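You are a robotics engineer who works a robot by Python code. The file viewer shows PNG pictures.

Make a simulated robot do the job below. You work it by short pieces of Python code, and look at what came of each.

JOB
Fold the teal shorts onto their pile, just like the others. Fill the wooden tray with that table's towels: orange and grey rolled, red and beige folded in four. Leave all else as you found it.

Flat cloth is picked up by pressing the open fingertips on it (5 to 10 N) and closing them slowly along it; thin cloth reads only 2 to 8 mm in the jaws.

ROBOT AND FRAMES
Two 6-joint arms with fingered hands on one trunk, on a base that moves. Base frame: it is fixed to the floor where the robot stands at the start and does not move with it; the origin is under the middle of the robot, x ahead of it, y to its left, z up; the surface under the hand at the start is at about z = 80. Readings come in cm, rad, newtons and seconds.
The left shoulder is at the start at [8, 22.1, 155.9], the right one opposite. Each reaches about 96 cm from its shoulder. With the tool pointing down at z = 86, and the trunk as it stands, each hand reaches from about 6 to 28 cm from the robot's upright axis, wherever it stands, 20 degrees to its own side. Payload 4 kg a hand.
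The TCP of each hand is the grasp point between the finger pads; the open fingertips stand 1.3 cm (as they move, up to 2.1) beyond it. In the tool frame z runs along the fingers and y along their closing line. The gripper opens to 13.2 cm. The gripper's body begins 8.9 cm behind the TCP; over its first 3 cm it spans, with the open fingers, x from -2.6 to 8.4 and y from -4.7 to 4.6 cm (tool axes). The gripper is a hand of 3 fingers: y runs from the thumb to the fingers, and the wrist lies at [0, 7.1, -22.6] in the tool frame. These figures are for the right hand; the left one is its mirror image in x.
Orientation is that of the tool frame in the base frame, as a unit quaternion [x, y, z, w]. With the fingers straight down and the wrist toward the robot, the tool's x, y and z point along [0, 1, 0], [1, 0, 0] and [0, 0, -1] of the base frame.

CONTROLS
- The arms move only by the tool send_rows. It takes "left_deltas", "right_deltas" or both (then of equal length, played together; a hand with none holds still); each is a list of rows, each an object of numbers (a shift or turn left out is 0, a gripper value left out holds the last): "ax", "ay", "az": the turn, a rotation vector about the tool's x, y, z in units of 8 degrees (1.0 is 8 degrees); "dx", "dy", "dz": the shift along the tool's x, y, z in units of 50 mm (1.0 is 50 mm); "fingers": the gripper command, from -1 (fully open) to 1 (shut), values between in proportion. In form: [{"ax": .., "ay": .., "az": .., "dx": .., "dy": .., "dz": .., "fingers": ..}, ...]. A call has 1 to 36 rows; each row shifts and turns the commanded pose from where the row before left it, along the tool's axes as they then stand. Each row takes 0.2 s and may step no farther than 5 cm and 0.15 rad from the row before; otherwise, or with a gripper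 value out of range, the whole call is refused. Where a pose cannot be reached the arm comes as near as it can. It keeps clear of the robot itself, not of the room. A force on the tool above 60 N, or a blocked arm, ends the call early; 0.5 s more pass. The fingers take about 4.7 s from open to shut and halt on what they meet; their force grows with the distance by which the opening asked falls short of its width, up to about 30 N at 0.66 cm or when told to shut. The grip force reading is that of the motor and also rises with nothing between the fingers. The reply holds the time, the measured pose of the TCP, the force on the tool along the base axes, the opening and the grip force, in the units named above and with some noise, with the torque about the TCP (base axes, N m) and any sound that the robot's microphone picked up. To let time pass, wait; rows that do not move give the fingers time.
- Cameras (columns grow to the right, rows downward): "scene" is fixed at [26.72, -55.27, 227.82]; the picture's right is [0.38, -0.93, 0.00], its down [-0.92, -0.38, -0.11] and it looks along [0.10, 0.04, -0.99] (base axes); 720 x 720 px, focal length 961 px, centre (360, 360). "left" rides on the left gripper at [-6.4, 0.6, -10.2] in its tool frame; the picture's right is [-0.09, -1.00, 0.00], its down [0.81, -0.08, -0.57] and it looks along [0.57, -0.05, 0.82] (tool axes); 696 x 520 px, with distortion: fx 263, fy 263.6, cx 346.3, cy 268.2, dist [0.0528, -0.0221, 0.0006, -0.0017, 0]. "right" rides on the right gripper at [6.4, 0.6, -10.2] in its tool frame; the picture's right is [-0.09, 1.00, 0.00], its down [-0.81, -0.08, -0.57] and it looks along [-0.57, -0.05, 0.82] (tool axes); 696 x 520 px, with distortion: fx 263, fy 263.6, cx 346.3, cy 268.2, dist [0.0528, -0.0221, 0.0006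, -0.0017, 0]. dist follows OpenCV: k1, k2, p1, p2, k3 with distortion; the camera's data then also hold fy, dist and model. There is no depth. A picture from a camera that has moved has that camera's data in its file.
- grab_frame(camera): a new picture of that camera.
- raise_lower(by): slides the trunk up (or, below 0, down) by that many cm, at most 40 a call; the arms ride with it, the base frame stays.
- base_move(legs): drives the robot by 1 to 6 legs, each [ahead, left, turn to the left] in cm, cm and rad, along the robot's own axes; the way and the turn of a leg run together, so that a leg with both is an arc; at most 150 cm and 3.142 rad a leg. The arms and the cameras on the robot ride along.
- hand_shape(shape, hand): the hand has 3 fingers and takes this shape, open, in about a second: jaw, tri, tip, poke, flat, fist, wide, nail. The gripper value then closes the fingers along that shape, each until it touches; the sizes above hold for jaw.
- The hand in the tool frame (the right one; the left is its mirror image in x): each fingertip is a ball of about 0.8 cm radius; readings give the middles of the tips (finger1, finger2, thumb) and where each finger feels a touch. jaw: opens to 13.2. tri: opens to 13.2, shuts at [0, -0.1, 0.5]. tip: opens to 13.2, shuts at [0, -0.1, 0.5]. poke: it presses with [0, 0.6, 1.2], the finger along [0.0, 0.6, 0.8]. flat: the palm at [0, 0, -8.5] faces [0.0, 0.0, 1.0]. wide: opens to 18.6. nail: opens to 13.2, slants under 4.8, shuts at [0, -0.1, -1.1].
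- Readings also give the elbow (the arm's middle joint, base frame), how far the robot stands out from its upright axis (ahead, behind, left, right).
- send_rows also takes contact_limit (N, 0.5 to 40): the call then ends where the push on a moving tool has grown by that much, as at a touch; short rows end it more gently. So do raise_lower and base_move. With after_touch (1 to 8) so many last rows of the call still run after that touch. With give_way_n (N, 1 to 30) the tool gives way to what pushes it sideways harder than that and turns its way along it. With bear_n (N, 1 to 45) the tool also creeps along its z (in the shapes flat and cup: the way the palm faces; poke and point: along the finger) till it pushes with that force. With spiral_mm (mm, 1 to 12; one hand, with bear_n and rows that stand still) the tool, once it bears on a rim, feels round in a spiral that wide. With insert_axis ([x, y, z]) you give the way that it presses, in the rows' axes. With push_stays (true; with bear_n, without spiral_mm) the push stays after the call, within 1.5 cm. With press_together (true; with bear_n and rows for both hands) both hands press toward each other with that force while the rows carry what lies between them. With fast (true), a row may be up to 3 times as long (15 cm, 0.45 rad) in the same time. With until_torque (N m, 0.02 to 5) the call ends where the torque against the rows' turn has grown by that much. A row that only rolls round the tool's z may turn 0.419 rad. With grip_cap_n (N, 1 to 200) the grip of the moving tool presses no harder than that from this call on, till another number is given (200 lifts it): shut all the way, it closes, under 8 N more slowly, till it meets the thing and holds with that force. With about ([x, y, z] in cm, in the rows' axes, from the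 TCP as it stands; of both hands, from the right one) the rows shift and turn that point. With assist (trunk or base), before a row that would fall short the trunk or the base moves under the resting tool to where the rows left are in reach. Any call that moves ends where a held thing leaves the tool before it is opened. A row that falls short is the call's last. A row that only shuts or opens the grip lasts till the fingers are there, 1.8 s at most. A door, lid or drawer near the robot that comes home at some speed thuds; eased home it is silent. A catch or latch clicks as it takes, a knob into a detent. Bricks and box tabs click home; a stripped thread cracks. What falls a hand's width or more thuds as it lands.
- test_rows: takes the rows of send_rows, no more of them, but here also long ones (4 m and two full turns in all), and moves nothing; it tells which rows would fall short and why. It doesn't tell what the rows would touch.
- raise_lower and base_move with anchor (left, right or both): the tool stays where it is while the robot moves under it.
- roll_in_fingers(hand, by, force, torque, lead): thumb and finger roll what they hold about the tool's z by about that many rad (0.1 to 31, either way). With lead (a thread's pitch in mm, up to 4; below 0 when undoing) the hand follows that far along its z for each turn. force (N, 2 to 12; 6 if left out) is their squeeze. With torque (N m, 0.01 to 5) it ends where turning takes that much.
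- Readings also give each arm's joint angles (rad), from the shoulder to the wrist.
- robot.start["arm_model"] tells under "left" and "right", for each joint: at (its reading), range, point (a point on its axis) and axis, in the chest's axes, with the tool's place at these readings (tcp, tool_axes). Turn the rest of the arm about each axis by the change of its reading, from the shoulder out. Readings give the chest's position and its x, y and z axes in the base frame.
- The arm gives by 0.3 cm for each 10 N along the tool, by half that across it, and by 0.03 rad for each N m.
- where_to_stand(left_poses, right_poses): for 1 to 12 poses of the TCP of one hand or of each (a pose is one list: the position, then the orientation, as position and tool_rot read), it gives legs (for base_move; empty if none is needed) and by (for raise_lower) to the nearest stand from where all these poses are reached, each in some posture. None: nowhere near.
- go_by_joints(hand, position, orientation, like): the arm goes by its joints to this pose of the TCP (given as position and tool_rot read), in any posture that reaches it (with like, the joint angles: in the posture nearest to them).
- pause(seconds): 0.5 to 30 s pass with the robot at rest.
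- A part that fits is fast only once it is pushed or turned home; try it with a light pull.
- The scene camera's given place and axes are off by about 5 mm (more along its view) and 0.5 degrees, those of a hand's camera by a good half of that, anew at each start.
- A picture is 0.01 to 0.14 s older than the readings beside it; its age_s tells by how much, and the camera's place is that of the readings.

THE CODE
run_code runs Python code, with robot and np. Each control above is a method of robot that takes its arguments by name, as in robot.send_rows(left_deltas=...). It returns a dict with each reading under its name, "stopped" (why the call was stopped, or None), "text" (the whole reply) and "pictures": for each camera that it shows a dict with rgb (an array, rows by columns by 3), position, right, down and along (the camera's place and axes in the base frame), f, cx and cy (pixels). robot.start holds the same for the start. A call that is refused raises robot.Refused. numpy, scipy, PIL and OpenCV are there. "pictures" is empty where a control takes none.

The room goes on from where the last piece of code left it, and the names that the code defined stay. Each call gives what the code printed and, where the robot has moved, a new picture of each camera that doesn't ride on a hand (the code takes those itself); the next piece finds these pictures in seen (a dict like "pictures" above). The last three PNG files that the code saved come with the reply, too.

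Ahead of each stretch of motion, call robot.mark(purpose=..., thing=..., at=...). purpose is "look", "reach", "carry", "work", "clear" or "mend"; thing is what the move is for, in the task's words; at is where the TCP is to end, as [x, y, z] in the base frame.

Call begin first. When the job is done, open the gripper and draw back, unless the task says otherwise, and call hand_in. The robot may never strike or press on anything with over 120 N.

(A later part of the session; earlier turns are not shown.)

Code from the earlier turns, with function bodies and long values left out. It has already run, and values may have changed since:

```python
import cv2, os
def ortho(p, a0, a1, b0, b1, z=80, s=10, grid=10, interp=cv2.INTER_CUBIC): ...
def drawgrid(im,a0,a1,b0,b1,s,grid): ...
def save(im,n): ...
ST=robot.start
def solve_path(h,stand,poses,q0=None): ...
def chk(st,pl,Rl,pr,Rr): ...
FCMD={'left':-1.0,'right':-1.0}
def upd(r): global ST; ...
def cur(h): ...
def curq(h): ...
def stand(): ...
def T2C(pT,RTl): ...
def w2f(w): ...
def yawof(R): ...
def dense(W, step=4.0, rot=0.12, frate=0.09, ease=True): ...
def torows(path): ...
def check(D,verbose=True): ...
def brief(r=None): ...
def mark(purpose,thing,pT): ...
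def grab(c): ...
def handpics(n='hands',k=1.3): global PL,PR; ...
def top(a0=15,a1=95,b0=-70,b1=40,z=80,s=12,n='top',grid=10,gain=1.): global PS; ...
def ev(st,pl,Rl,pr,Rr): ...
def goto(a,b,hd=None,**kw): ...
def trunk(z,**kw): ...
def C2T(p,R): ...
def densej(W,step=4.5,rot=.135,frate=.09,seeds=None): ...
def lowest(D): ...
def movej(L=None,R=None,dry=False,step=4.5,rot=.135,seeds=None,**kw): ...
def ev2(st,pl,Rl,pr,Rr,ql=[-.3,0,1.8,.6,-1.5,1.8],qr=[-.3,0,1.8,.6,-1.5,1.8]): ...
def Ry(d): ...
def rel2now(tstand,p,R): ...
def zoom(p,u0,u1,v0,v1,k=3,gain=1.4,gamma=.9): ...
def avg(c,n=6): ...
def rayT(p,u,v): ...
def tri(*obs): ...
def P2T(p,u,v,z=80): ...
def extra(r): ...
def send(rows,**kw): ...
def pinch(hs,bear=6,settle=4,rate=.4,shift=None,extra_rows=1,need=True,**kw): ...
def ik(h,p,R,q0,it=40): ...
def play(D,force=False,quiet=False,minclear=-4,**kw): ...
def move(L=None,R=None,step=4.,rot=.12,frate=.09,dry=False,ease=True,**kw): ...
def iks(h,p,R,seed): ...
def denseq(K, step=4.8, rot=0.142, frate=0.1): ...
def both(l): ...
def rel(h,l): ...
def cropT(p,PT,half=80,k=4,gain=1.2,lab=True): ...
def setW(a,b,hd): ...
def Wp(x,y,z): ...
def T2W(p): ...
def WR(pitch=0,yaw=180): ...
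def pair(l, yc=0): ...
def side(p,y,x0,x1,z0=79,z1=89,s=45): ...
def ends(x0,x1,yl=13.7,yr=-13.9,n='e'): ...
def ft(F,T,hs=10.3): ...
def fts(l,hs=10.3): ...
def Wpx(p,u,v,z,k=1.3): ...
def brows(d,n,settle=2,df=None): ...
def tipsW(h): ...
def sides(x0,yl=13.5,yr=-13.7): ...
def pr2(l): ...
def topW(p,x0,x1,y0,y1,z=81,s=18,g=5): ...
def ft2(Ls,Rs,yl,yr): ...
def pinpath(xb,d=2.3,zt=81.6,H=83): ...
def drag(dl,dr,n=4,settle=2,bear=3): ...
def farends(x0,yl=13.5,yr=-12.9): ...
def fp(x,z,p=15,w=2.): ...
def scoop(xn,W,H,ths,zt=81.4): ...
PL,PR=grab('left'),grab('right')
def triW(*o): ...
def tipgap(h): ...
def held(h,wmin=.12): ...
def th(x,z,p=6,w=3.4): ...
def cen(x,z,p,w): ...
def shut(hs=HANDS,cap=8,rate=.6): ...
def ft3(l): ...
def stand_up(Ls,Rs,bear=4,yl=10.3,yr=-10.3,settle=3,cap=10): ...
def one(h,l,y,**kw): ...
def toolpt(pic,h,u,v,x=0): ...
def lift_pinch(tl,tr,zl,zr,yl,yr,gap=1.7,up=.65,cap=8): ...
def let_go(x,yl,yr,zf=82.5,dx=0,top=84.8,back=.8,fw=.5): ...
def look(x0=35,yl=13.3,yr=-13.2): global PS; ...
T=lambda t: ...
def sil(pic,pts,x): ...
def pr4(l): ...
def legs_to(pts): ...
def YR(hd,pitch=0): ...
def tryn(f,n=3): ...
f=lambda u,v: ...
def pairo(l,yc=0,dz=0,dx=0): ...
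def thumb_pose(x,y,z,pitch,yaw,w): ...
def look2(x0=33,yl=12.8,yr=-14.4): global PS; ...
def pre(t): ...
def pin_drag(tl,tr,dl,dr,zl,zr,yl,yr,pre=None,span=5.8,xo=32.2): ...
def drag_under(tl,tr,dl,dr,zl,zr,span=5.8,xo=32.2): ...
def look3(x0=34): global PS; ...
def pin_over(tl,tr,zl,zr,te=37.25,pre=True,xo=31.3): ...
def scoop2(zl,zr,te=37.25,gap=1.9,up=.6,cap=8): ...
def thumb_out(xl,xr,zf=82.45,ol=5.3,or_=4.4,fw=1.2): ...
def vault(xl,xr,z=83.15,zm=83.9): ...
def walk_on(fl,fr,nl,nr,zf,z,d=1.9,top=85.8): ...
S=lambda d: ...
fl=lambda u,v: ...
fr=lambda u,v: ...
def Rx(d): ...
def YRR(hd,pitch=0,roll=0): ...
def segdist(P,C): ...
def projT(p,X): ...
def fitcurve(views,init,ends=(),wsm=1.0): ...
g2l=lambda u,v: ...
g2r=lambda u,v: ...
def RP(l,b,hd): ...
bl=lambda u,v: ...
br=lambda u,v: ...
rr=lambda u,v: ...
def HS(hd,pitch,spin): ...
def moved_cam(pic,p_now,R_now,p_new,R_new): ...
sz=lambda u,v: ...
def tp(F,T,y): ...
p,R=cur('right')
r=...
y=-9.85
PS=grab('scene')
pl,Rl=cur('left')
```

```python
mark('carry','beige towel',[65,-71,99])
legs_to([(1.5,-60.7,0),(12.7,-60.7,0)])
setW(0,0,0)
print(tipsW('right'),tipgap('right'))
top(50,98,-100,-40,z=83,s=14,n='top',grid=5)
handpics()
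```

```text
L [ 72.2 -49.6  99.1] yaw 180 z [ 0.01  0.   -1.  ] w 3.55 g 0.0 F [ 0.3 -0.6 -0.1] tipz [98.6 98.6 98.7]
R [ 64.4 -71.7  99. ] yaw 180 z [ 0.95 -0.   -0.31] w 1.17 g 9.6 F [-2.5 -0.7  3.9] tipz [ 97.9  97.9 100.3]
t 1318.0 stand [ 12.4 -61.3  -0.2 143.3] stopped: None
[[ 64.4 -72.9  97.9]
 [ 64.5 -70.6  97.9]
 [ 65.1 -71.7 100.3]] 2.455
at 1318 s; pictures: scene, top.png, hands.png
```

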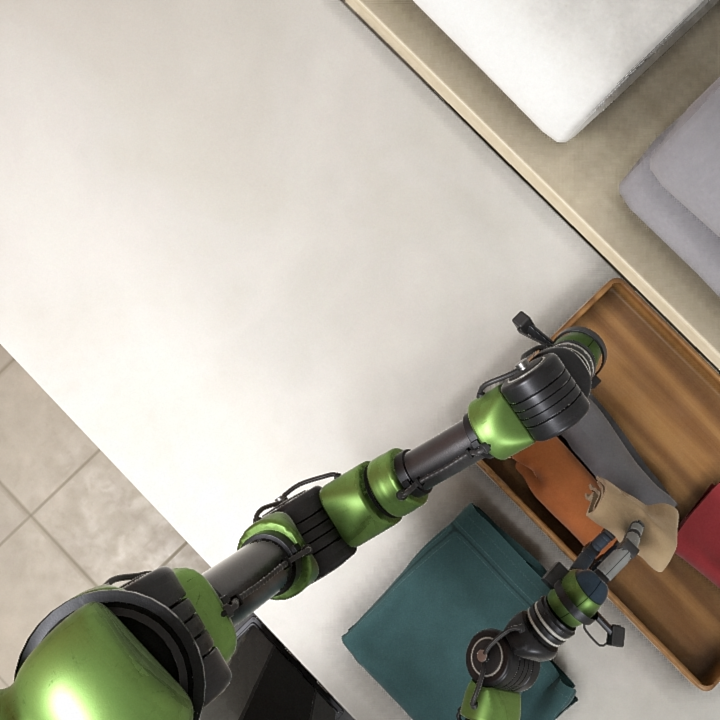

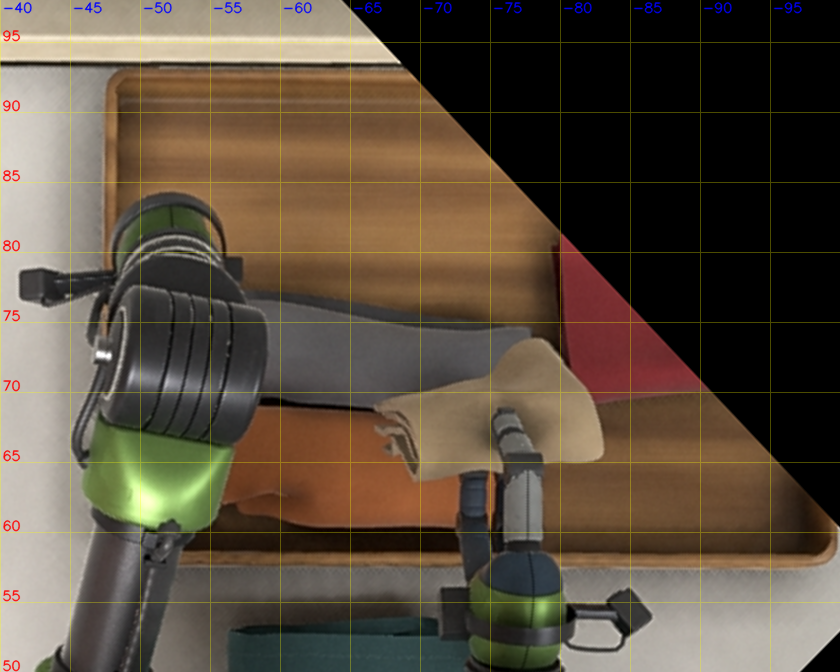

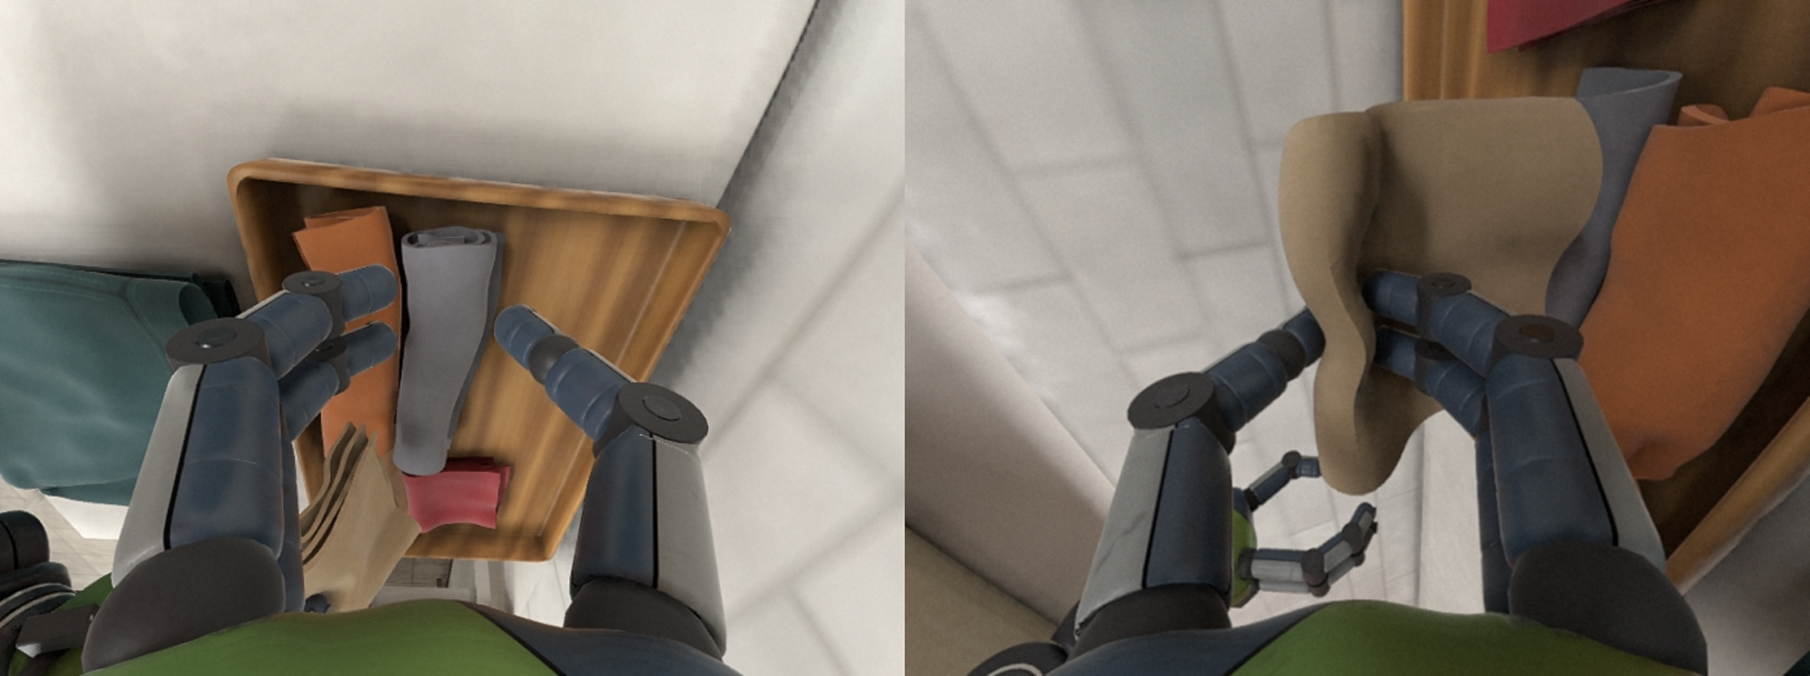

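```python
a=zoom(PS,570,700,460,590,k=6,gain=1.3); b=zoom(PL,220,350,310,440,k=6,gain=1.3)
save(np.hstack([a,b]),'z')
```

```text
at 1318 s; pictures: z.png
```

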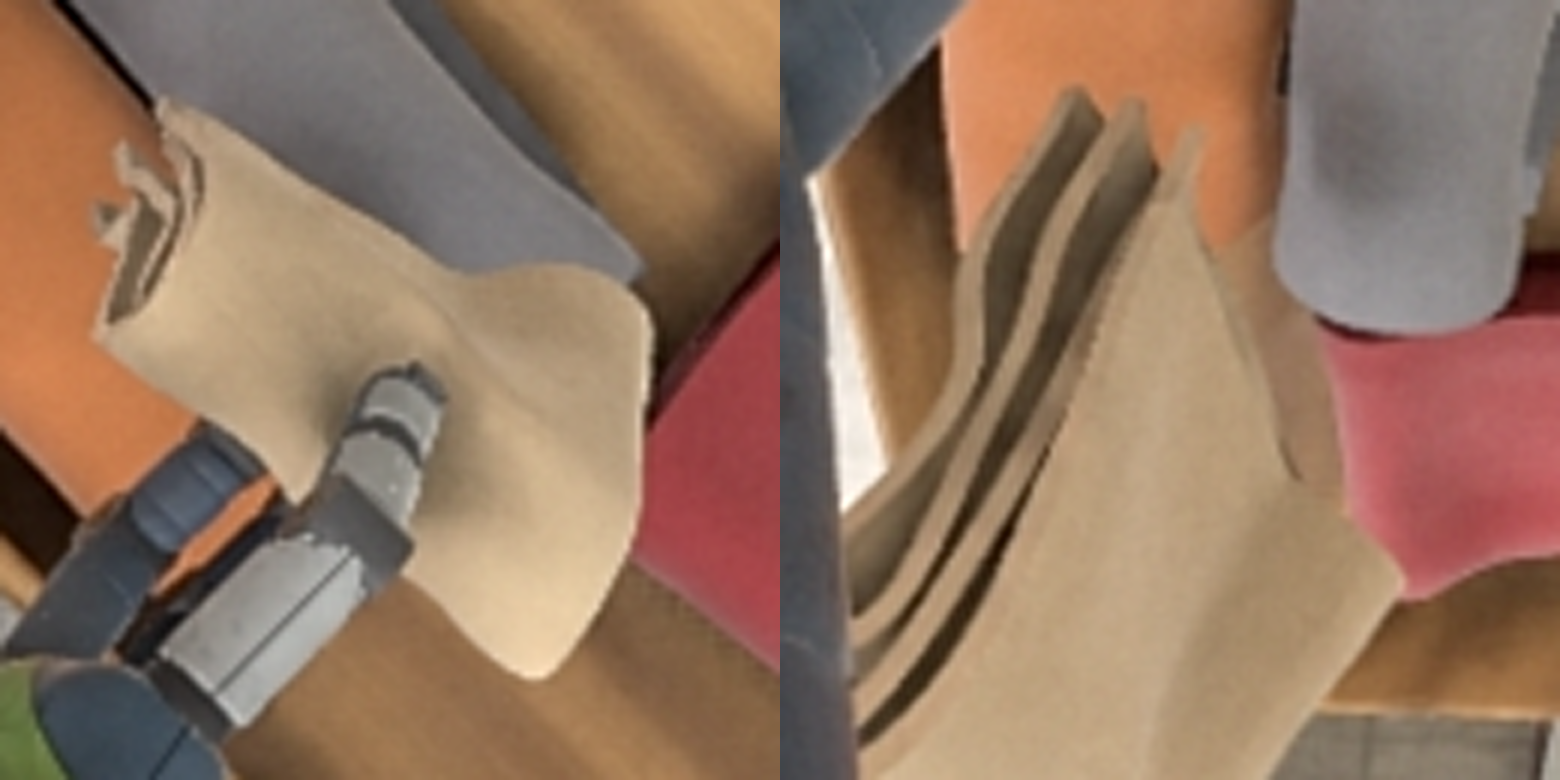

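```python
S=lambda u,v:(PS,570+u/6,460+v/6); Lp=lambda u,v:(PL,220+(u-780)/6,310+v/6)
print('bottom',tri(S(100,205),Lp(1075,88)))
print('second',tri(S(122,145),Lp(1130,102)))
print('top',tri(S(162,100),Lp(1195,128)))
print('tube',tri(S(600,272),Lp(1403,582)))
```

```text
bottom (array([ 65.2, -66.5,  88.1]), [0.19, 0.19])
second (array([ 66.5, -65.7,  89. ]), [0.18, 0.18])
top (array([ 67.8, -65.5,  89.7]), [0.19, 0.19])
tube (array([ 71.9, -74.9,  92.6]), [0.02, 0.02])
at 1318 s; pictures: none, as the robot has not moved
```

```python
hd=-3.5; b0=-70.7
mark('carry','beige towel',[80.2,b0,83.6])
path=[(74,99,71),(83,97,70),(86.4,93.8,69),(86.2,91.7,68),(84.3,90.4,62)]
move(R=RP(path,b0,hd),step=[3.5,3.5,2.2,1.5,1.3])
print(tipsW('right'),tipgap('right'))
handpics()
```

```text
13 rows {'right': 'err 0.01@0 marg 0.27 jump 0.13 zlink 94 q [-0.33, 0.2, 1.11, -2.44, -0.61, -0.69]'} clear 11.1@7
L [ 72.3 -49.6  99. ] yaw 180 z [ 0.01  0.   -1.  ] w 3.55 g 0.1 F [ 0.6 -0.6 -0.1] tipz [98.5 98.6 98.6]
R [ 84.4 -70.7  90.3] yaw 176 z [ 0.88 -0.05 -0.47] w 1.13 g 9.6 F [-1.9 -0.1  3.7] tipz [89.2 89.2 91.4]
t 1321.3 stand [ 12.4 -61.3  -0.2 143.3] stopped: None
[[ 84.2 -71.8  89.2]
 [ 84.3 -69.5  89.2]
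 [ 85.2 -70.8  91.4]] 2.4000000000000004
at 1321 s; pictures: scene, hands.png
```

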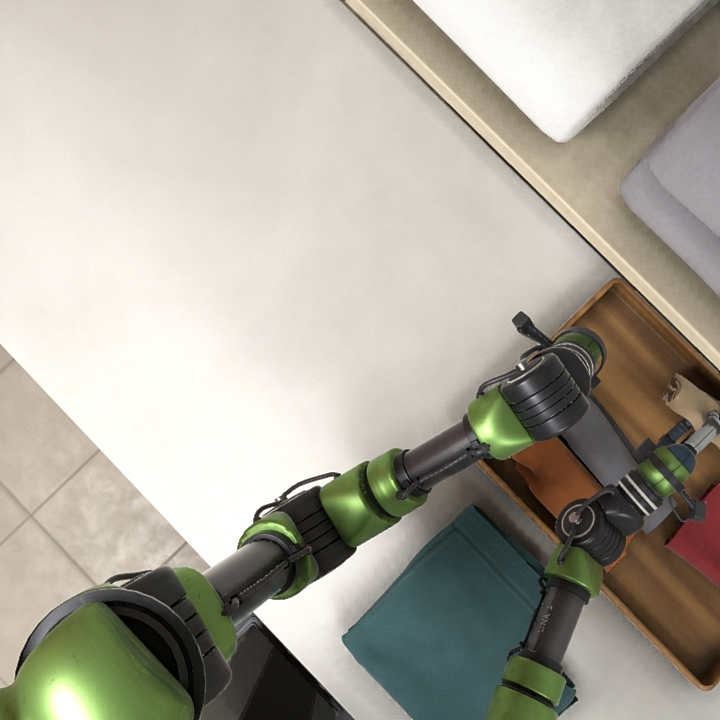

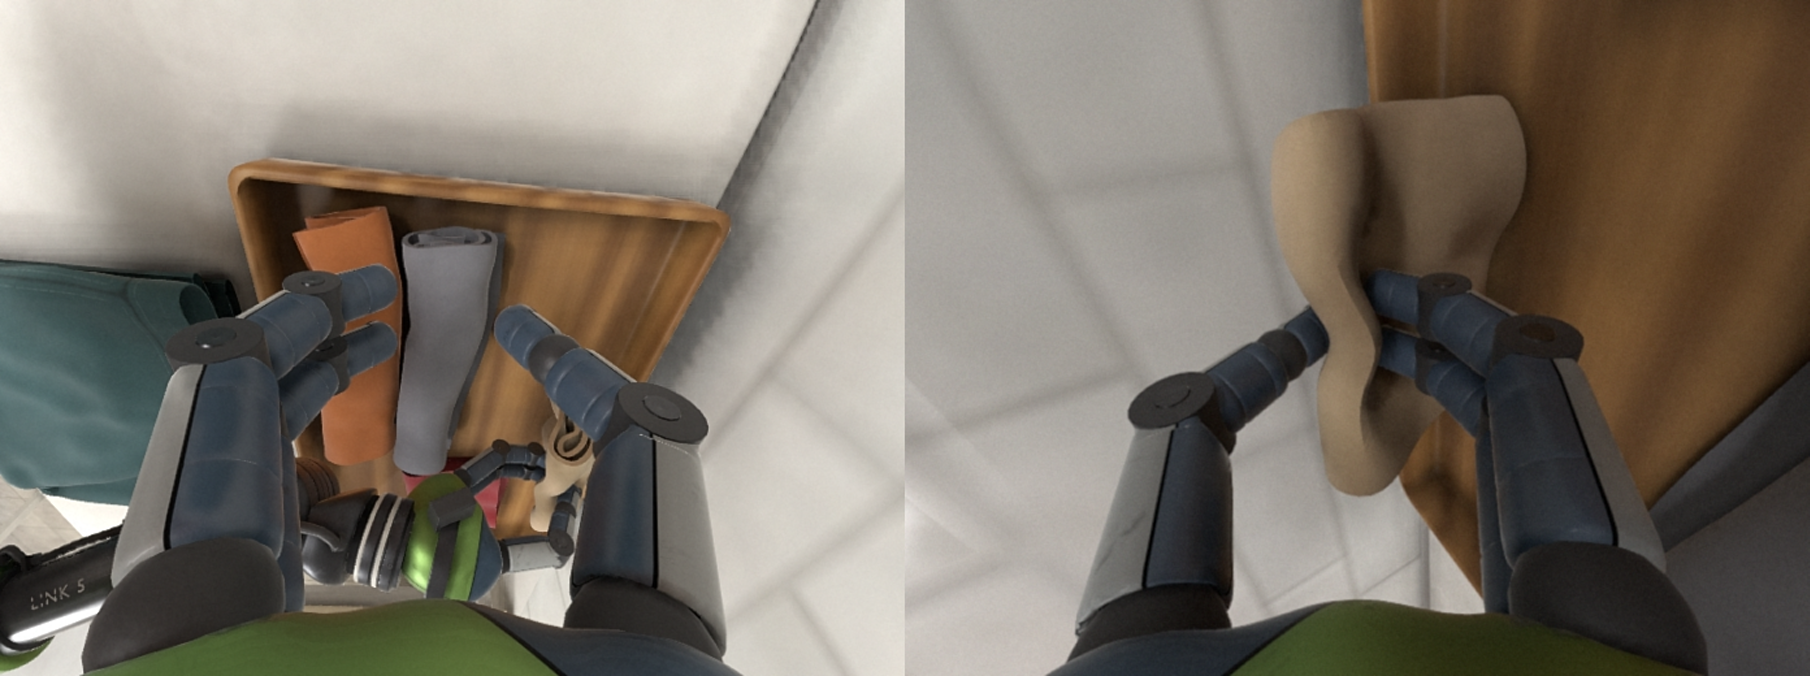

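```python
PS=grab('scene')
a=zoom(PS,630,720,350,440,k=8,gain=1.4); b=zoom(PL,385,475,290,380,k=8,gain=1.4)
save(np.hstack([a,b]),'z')
```

```text
at 1322 s; pictures: z.png
```

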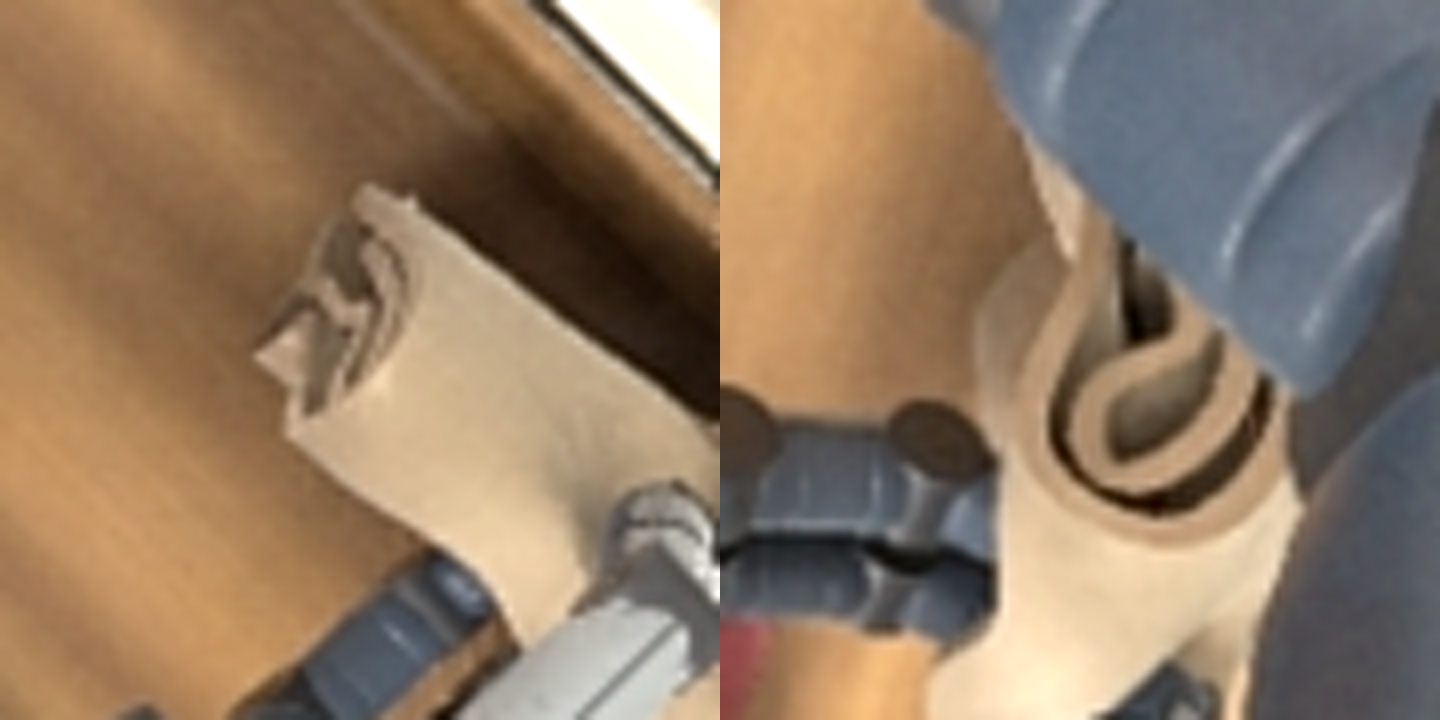

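```python
for u,v in [(255,357),(320,290),(355,205),(370,185),(410,198),(288,432)]:
    print((u,v),[P2T(PS,630+u/8,350+v/8,z).tolist() for z in (81,83,88)])
for u,v in [(1525,150),(1505,97),(1490,250)]:
    print(P2T(PR,(u-905)/1.3,v/1.3,81),P2T(PR,(u-905)/1.3,v/1.3,82.5))
save(zoom(PR,250,560,50,420,k=3,gain=1.9),'z')
```

```text
(255, 357) [[85.2, -65.5, 81.0], [84.7, -65.2, 83.0], [83.4, -64.3, 88.0]]
(320, 290) [[87.0, -65.5, 81.0], [86.5, -65.2, 83.0], [85.1, -64.3, 88.0]]
(355, 205) [[88.7, -64.8, 81.0], [88.1, -64.5, 83.0], [86.6, -63.7, 88.0]]
(370, 185) [[89.1, -64.8, 81.0], [88.6, -64.4, 83.0], [87.1, -63.6, 88.0]]
(410, 198) [[89.5, -65.5, 81.0], [88.9, -65.1, 83.0], [87.4, -64.3, 88.0]]
(288, 432) [[84.6, -66.9, 81.0], [84.1, -66.6, 83.0], [82.8, -65.7, 88.0]]
[ 86.1 -74.9  81. ] [ 84.8 -75.   82.5]
[ 87.4 -76.8  81. ] [ 86.  -76.7  82.5]
[ 87.4 -70.5  81. ] [ 86.  -71.2  82.5]
at 1322 s; pictures: z.png
```

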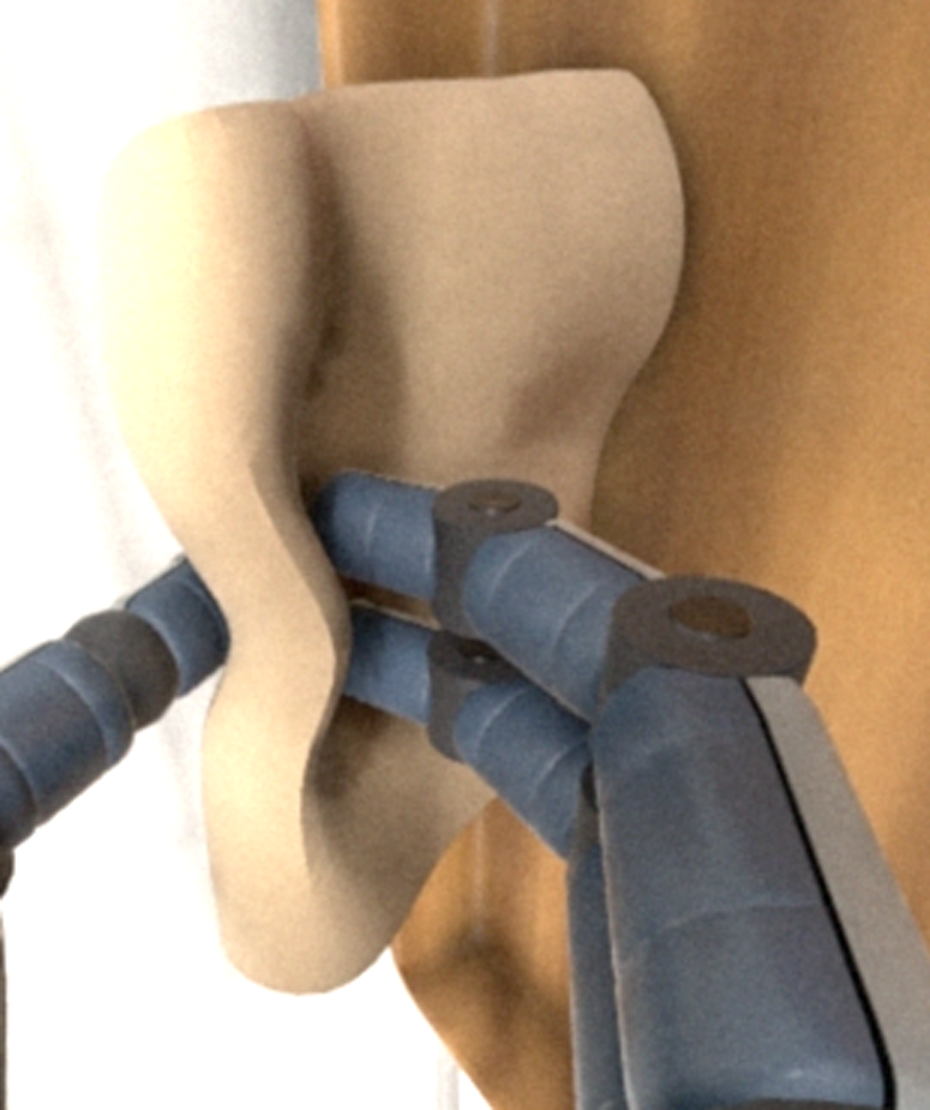

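```python
move(R=RP([(82.1,89.7,56),(80.0,88.8,47),(79.0,87.5,36)],b0,hd),step=1.2)
print(tipsW('right'),tipgap('right'))
PS=grab('scene'); PL,PR=grab('left'),grab('right')
a=zoom(PS,620,720,350,450,k=7,gain=1.4); b=zoom(PL,350,490,280,420,k=5,gain=1.4); c=cv2.resize(zoom(PR,130,560,20,450,k=2,gain=1.9),(700,700))
save(np.hstack([a,b,c]),'z')
```

```text
8 rows {'right': 'err 0.01@3 marg 0.45 jump 0.34 zlink 95 q [-0.33, 0.11, 1.43, -1.04, -0.44, -2.04]'} clear 11.8@8
L [ 72.3 -49.6  99. ] yaw 180 z [ 0.01  0.   -1.  ] w 3.55 g 0.1 F [ 0.5 -0.4 -0.1] tipz [98.5 98.6 98.6]
R [ 79.  -70.7  87.5] yaw 176 z [ 0.59 -0.04 -0.81] w 1.09 g 10.1 F [-0.9  0.9  3. ] tipz [86.4 86.5 88. ]
t 1324.3 stand [ 12.4 -61.3  -0.2 143.3] stopped: None
[[ 78.2 -71.8  86.4]
 [ 78.4 -69.5  86.5]
 [ 80.2 -70.8  88. ]] 2.435
at 1324 s; pictures: scene
```

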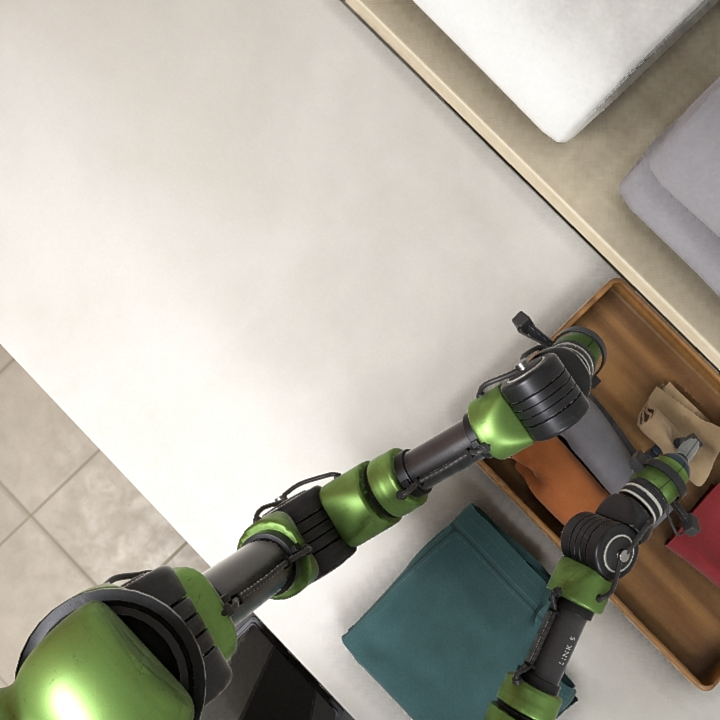

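View /tmp/z.png

```text
The path /tmp/z.png does not exist. Please provide a valid path.
```

```python
save(np.hstack([a,b]),'z1'); save(c,'z2')
```

```text
at 1324 s; pictures: z1.png, z2.png
```

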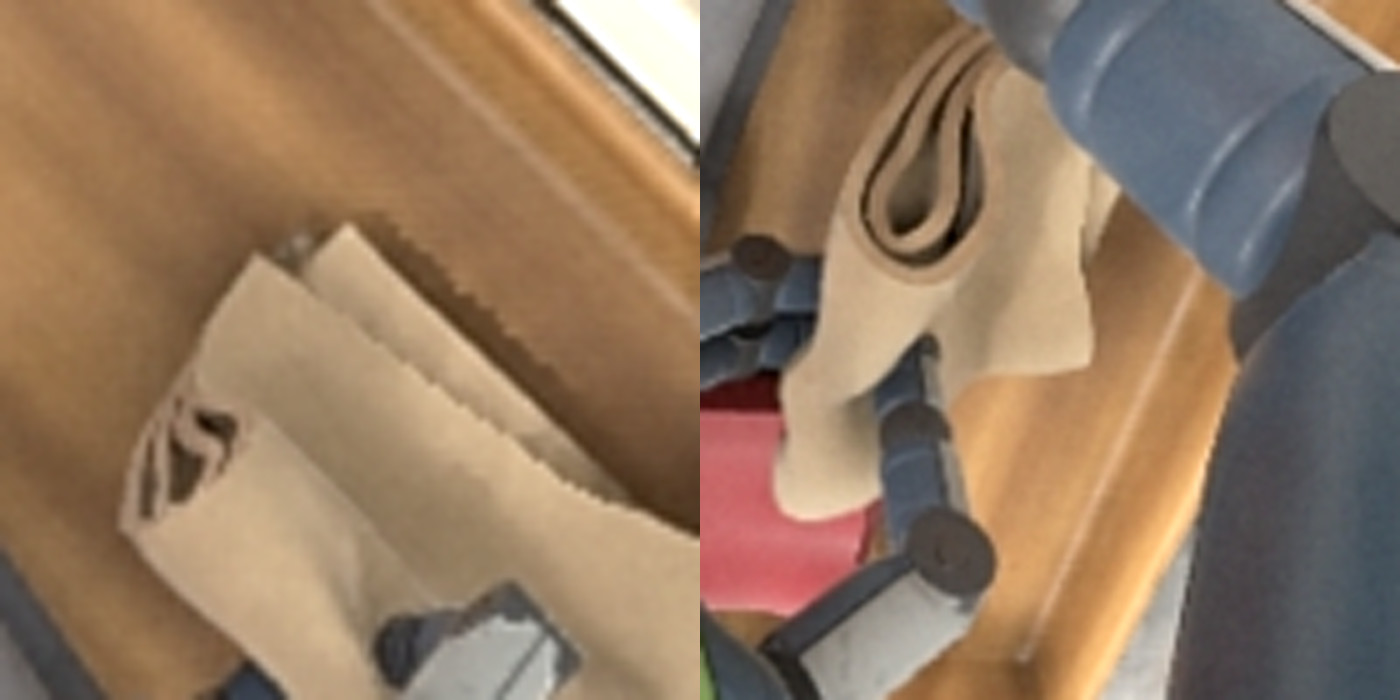

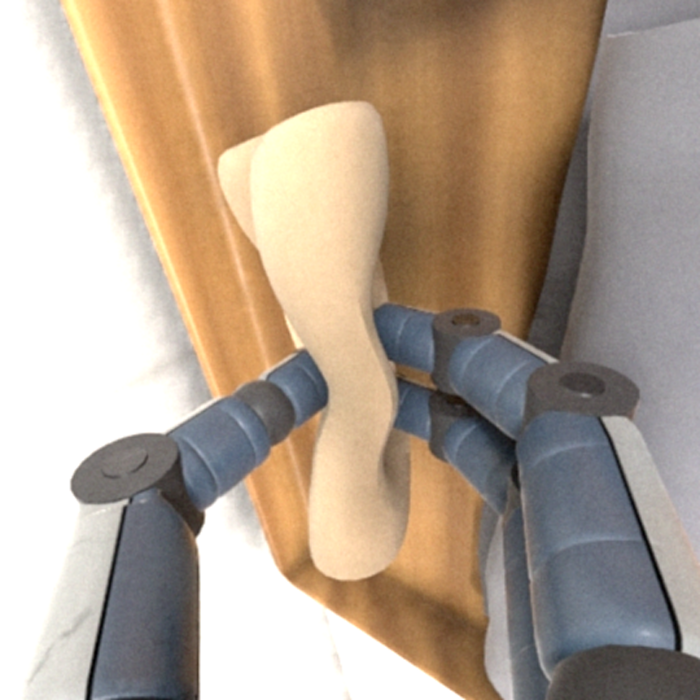

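```python
move(R=RP([(79.4,85.9,27),(79.9,84.5,19),(80.2,83.6,14)],b0,hd),step=1.0)
print(tipsW('right'),tipgap('right'))
def look3():
    global PS,PL,PR
    PS=grab('scene'); PL,PR=grab('left'),grab('right')
    a=drawgrid(np.clip(ortho(PS,70,94,-82,-58,z=82,s=29,grid=0)*1.4,0,255).astype(np.uint8),70,94,-82,-58,29,5); a=cv2.resize(a,(700,700))
    b=zoom(PL,335,475,280,420,k=5,gain=1.4)
    save(np.hstack([a,b]),'z1'); save(zoom(PR,60,640,0,480,k=1.6,gain=1.3),'z2')
look3()
```

```text
7 rows {'right': 'err 0.00@0 marg 0.41 jump 0.14 zlink 102 q [-0.27, 0.31, 1.22, -0.44, -0.67, -2.59]'} clear 9.9@7
L [ 72.3 -49.6  99. ] yaw 180 z [ 0.01  0.   -1.  ] w 3.55 g 0.0 F [ 0.5 -0.6  0. ] tipz [98.5 98.6 98.6]
R [ 80.2 -70.7  83.7] yaw 176 z [ 0.24 -0.02 -0.97] w 1.13 g 10.1 F [-1.4  0.3  3.7] tipz [82.9 82.9 83.7]
t 1326.1 stand [ 12.4 -61.3  -0.2 143.3] stopped: None
[[ 78.9 -71.8  82.9]
 [ 79.2 -69.4  82.9]
 [ 81.3 -70.8  83.7]] 2.34
at 1326 s; pictures: scene, z1.png, z2.png
```

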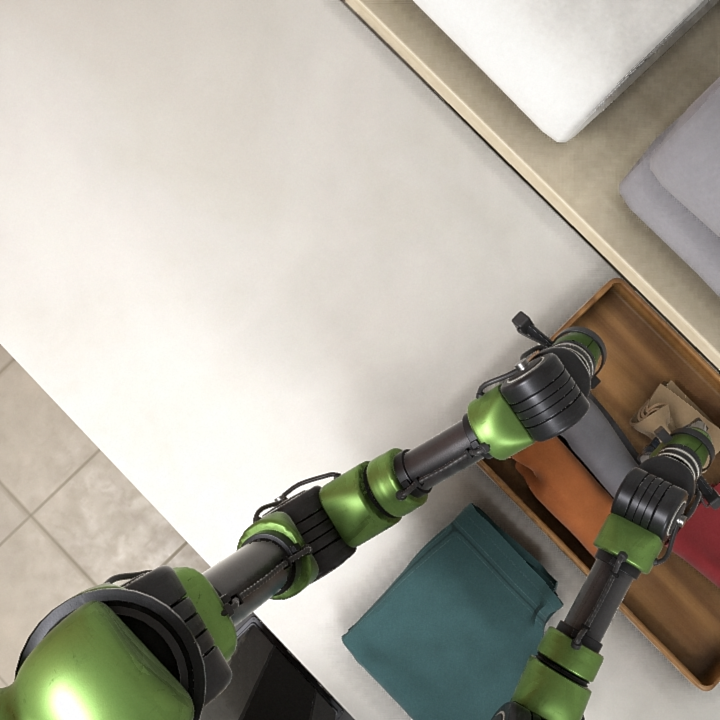

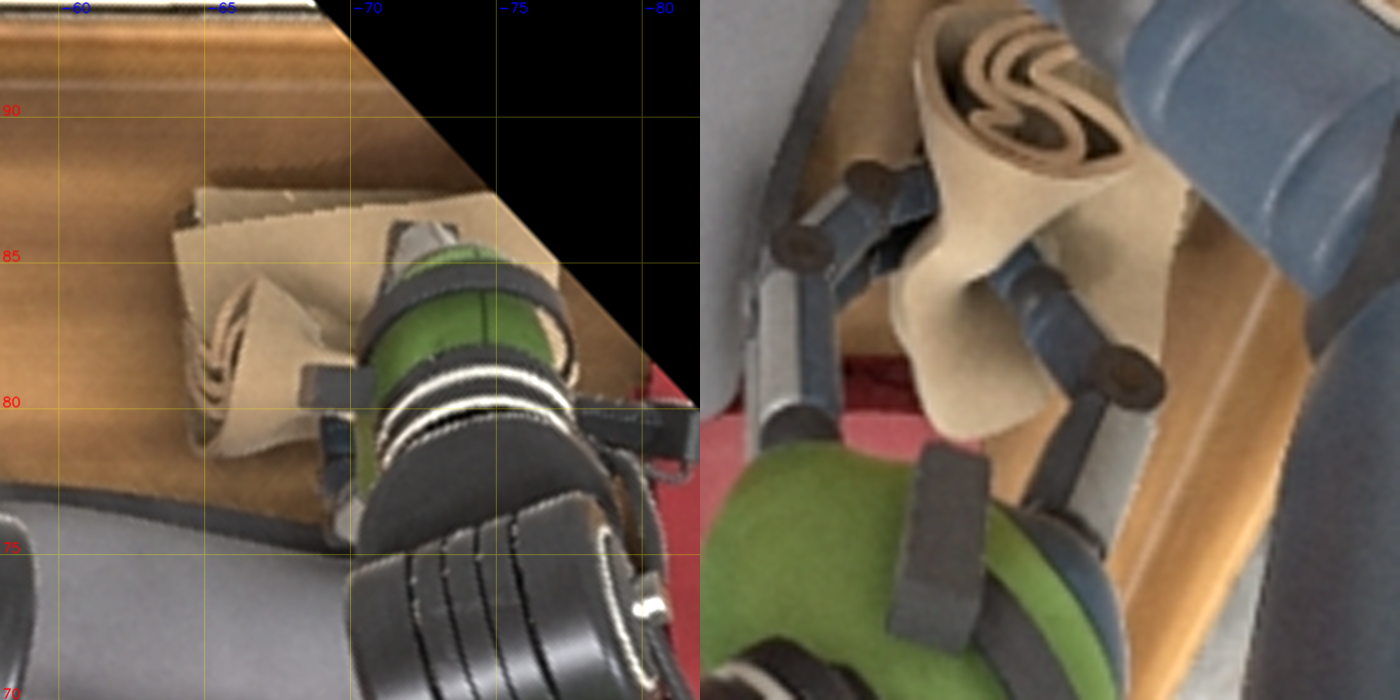

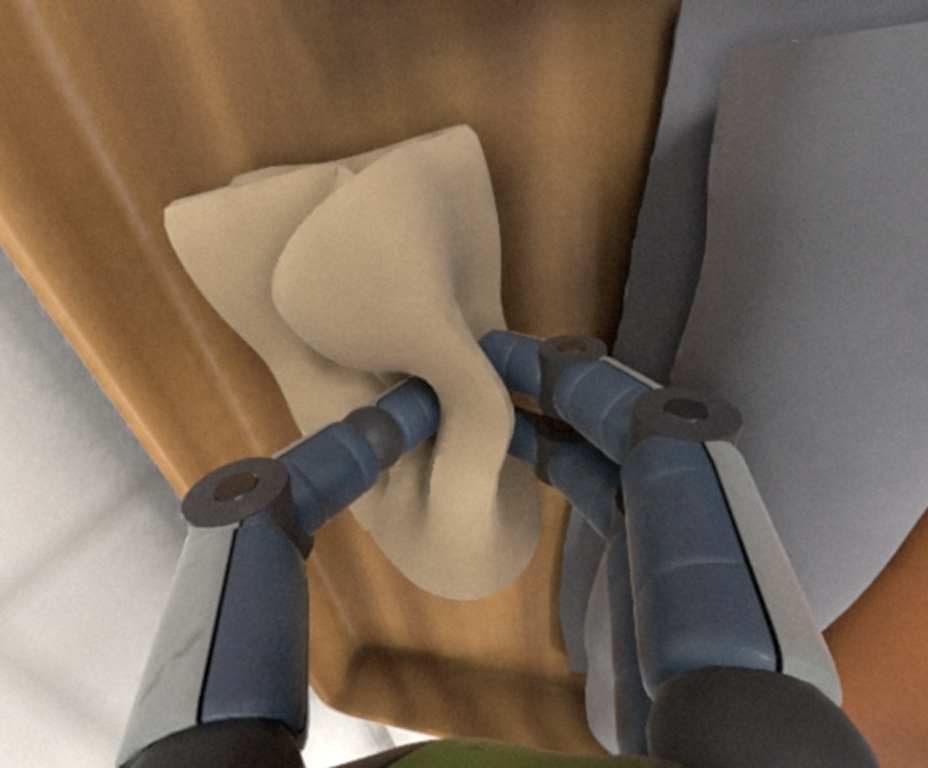

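```python
mark('mend','beige towel',[78.0,b0,85.5])
move(R=RP([(79.2,85.0,20),(78.0,85.6,26)],b0,hd),step=.9)
print(tipsW('right'),tipgap('right'))
look3()
```

```text
6 rows {'right': 'err 0.01@1 marg 0.42 jump 0.07 zlink 103 q [-0.32, 0.15, 1.42, -0.69, -0.55, -2.37]'} clear 9.8@0
L [ 72.3 -49.6  99. ] yaw 180 z [ 0.01  0.   -1.  ] w 3.55 g 0.0 F [ 0.6 -0.5 -0.2] tipz [98.5 98.6 98.6]
R [ 78.  -70.7  85.5] yaw 177 z [ 0.44 -0.02 -0.9 ] w 1.09 g 10.6 F [-1.7  0.4  2. ] tipz [84.5 84.5 85.8]
t 1327.9 stand [ 12.4 -61.3  -0.2 143.3] stopped: None
[[ 77.1 -71.9  84.5]
 [ 77.2 -69.4  84.5]
 [ 79.3 -70.8  85.8]] 2.46
at 1328 s; pictures: scene, z1.png, z2.png
```

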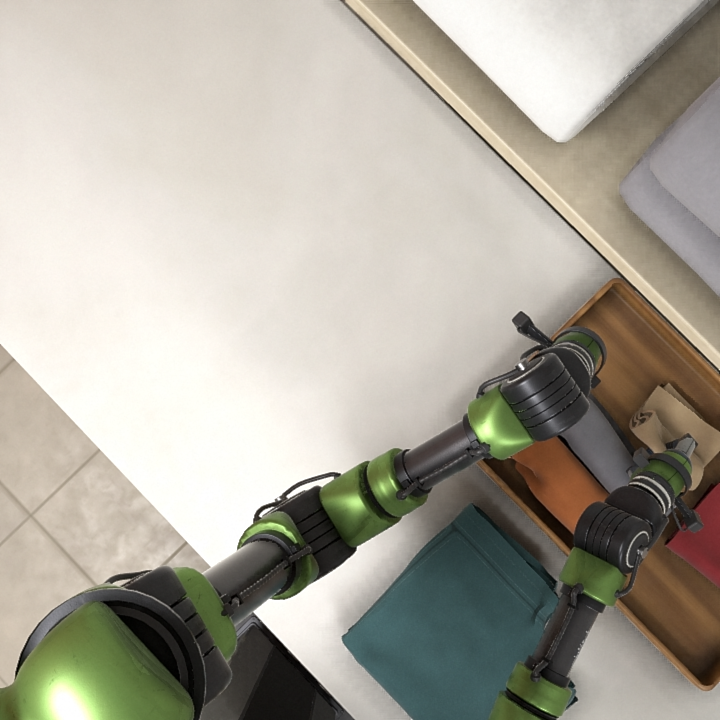

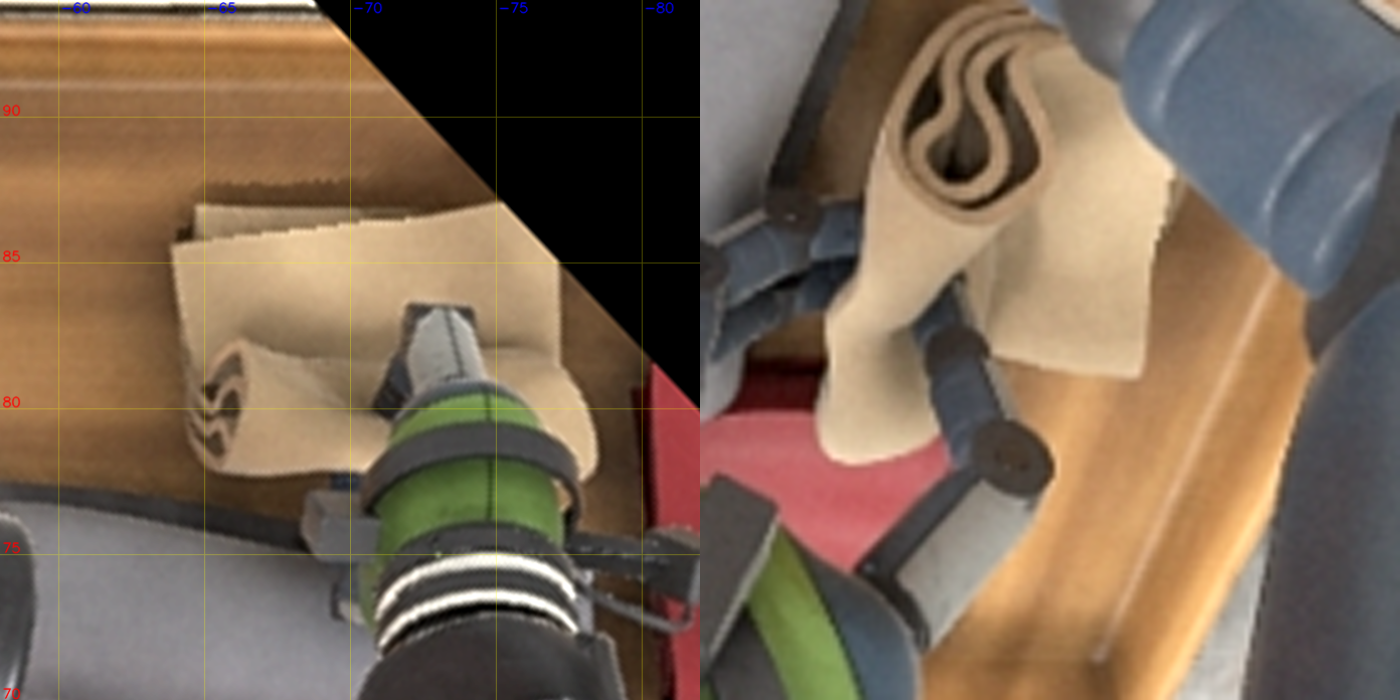

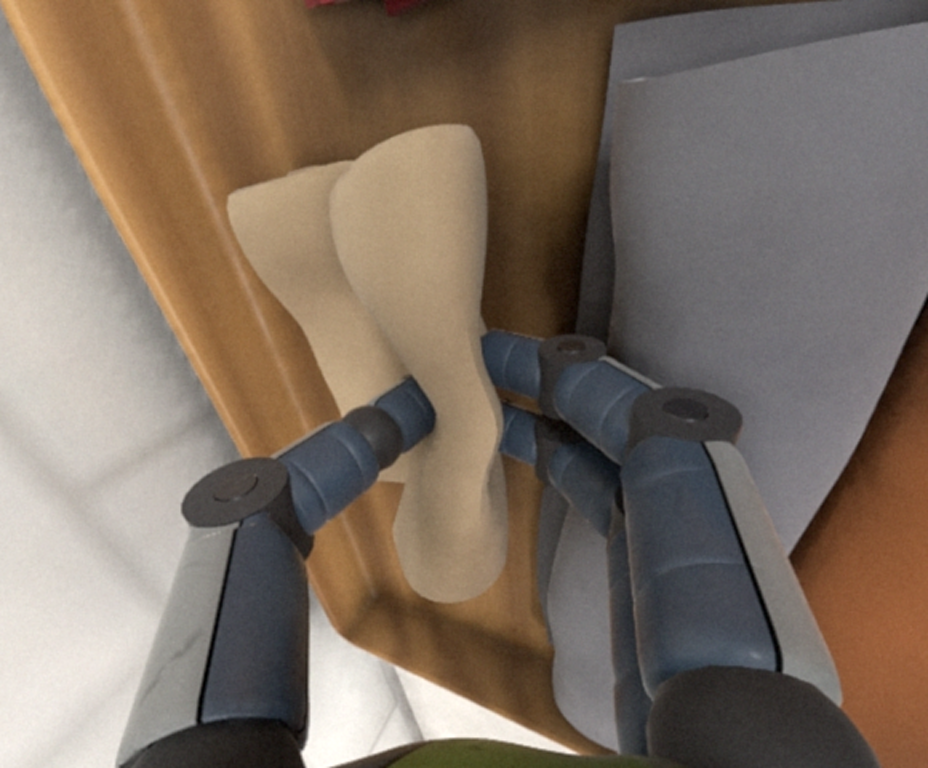

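```python
def FT(l,b,hd):
    o=[]
    for F,T in l:
        x,z,p,_,w=ft(F,T); o.append((np.array([x,b,z]),YR(hd,p),max(w,0)))
    return o
P=FT([((75.7,85.3),(79.1,85.2)),((73.9,86.0),(79.0,84.3)),((72.9,86.0),(79.2,83.3))],b0,hd)
move(R=P,step=1.,frate=.07,dry=True)
for a,p in [(80,0),(81,0),(82,0),(82.5,0),(83,0),(83,5),(81,-8),(80.5,-12)]:
    o=solve_path('right',stand(),[(np.array([a,b0,83.3]),YR(hd,p))],q0=curq('right')); print(a,p,None if not o else (round(o[1],2),o[0][0].round(2)))
```

```text
14 rows {'right': 'err 0.00@14 marg 0.15 jump 0.12 zlink 103 q [-0.21, 0.65, 0.82, -0.08, -1.19, -2.85]'} clear 9.0@5
every row is in reach
80 0 (np.float64(0.27), array([-0.25,  0.47,  1.04, -0.26, -0.85, -2.73]))
81 0 (np.float64(0.28), array([-0.25,  0.5 ,  0.99, -0.26, -0.83, -2.73]))
82 0 (np.float64(0.28), array([-0.24,  0.54,  0.92, -0.26, -0.81, -2.72]))
82.5 0 (np.float64(0.28), array([-0.24,  0.56,  0.89, -0.27, -0.79, -2.72]))
83 0 (np.float64(0.28), array([-0.24,  0.58,  0.86, -0.27, -0.78, -2.72]))
83 5 (np.float64(0.33), array([-0.25,  0.51,  0.95, -0.32, -0.73, -2.68]))
81 -8 (np.float64(0.23), array([-0.23,  0.62,  0.81, -0.19, -0.9 , -2.77]))
80.5 -12 (np.float64(0.21), array([-0.22,  0.67,  0.72, -0.16, -0.93, -2.79]))
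at 1328 s; pictures: scene
```

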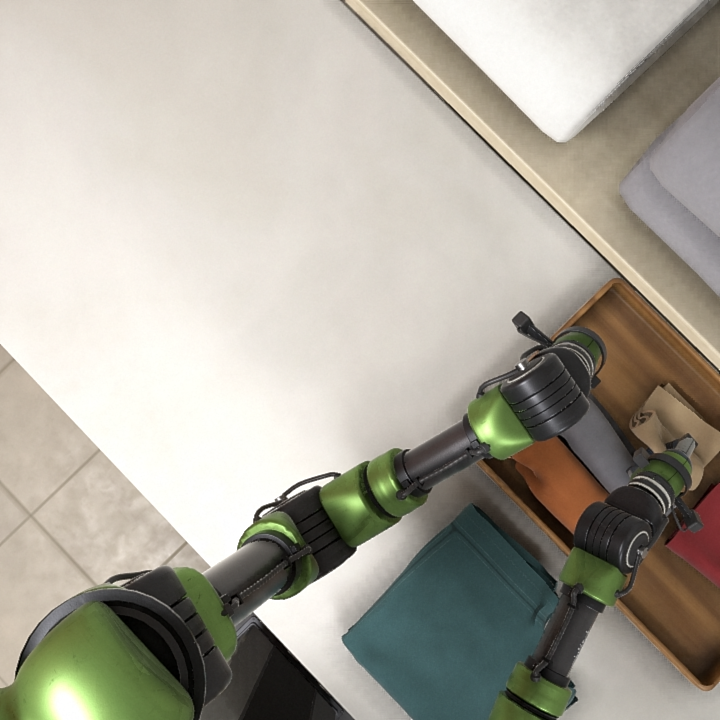

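```python
mark('carry','beige towel',P[-1][0])
move(R=P,step=1.,frate=.07,quiet=True)
print(tipsW('right'),ST['right_wrist_force'])
look3()
```

```text
[[ 72.8 -71.6  85.9]
 [ 73.  -69.2  85.9]
 [ 79.4 -70.9  83.3]] [0.1, -1.9, 0.5]
at 1331 s; pictures: scene, z1.png, z2.png
```

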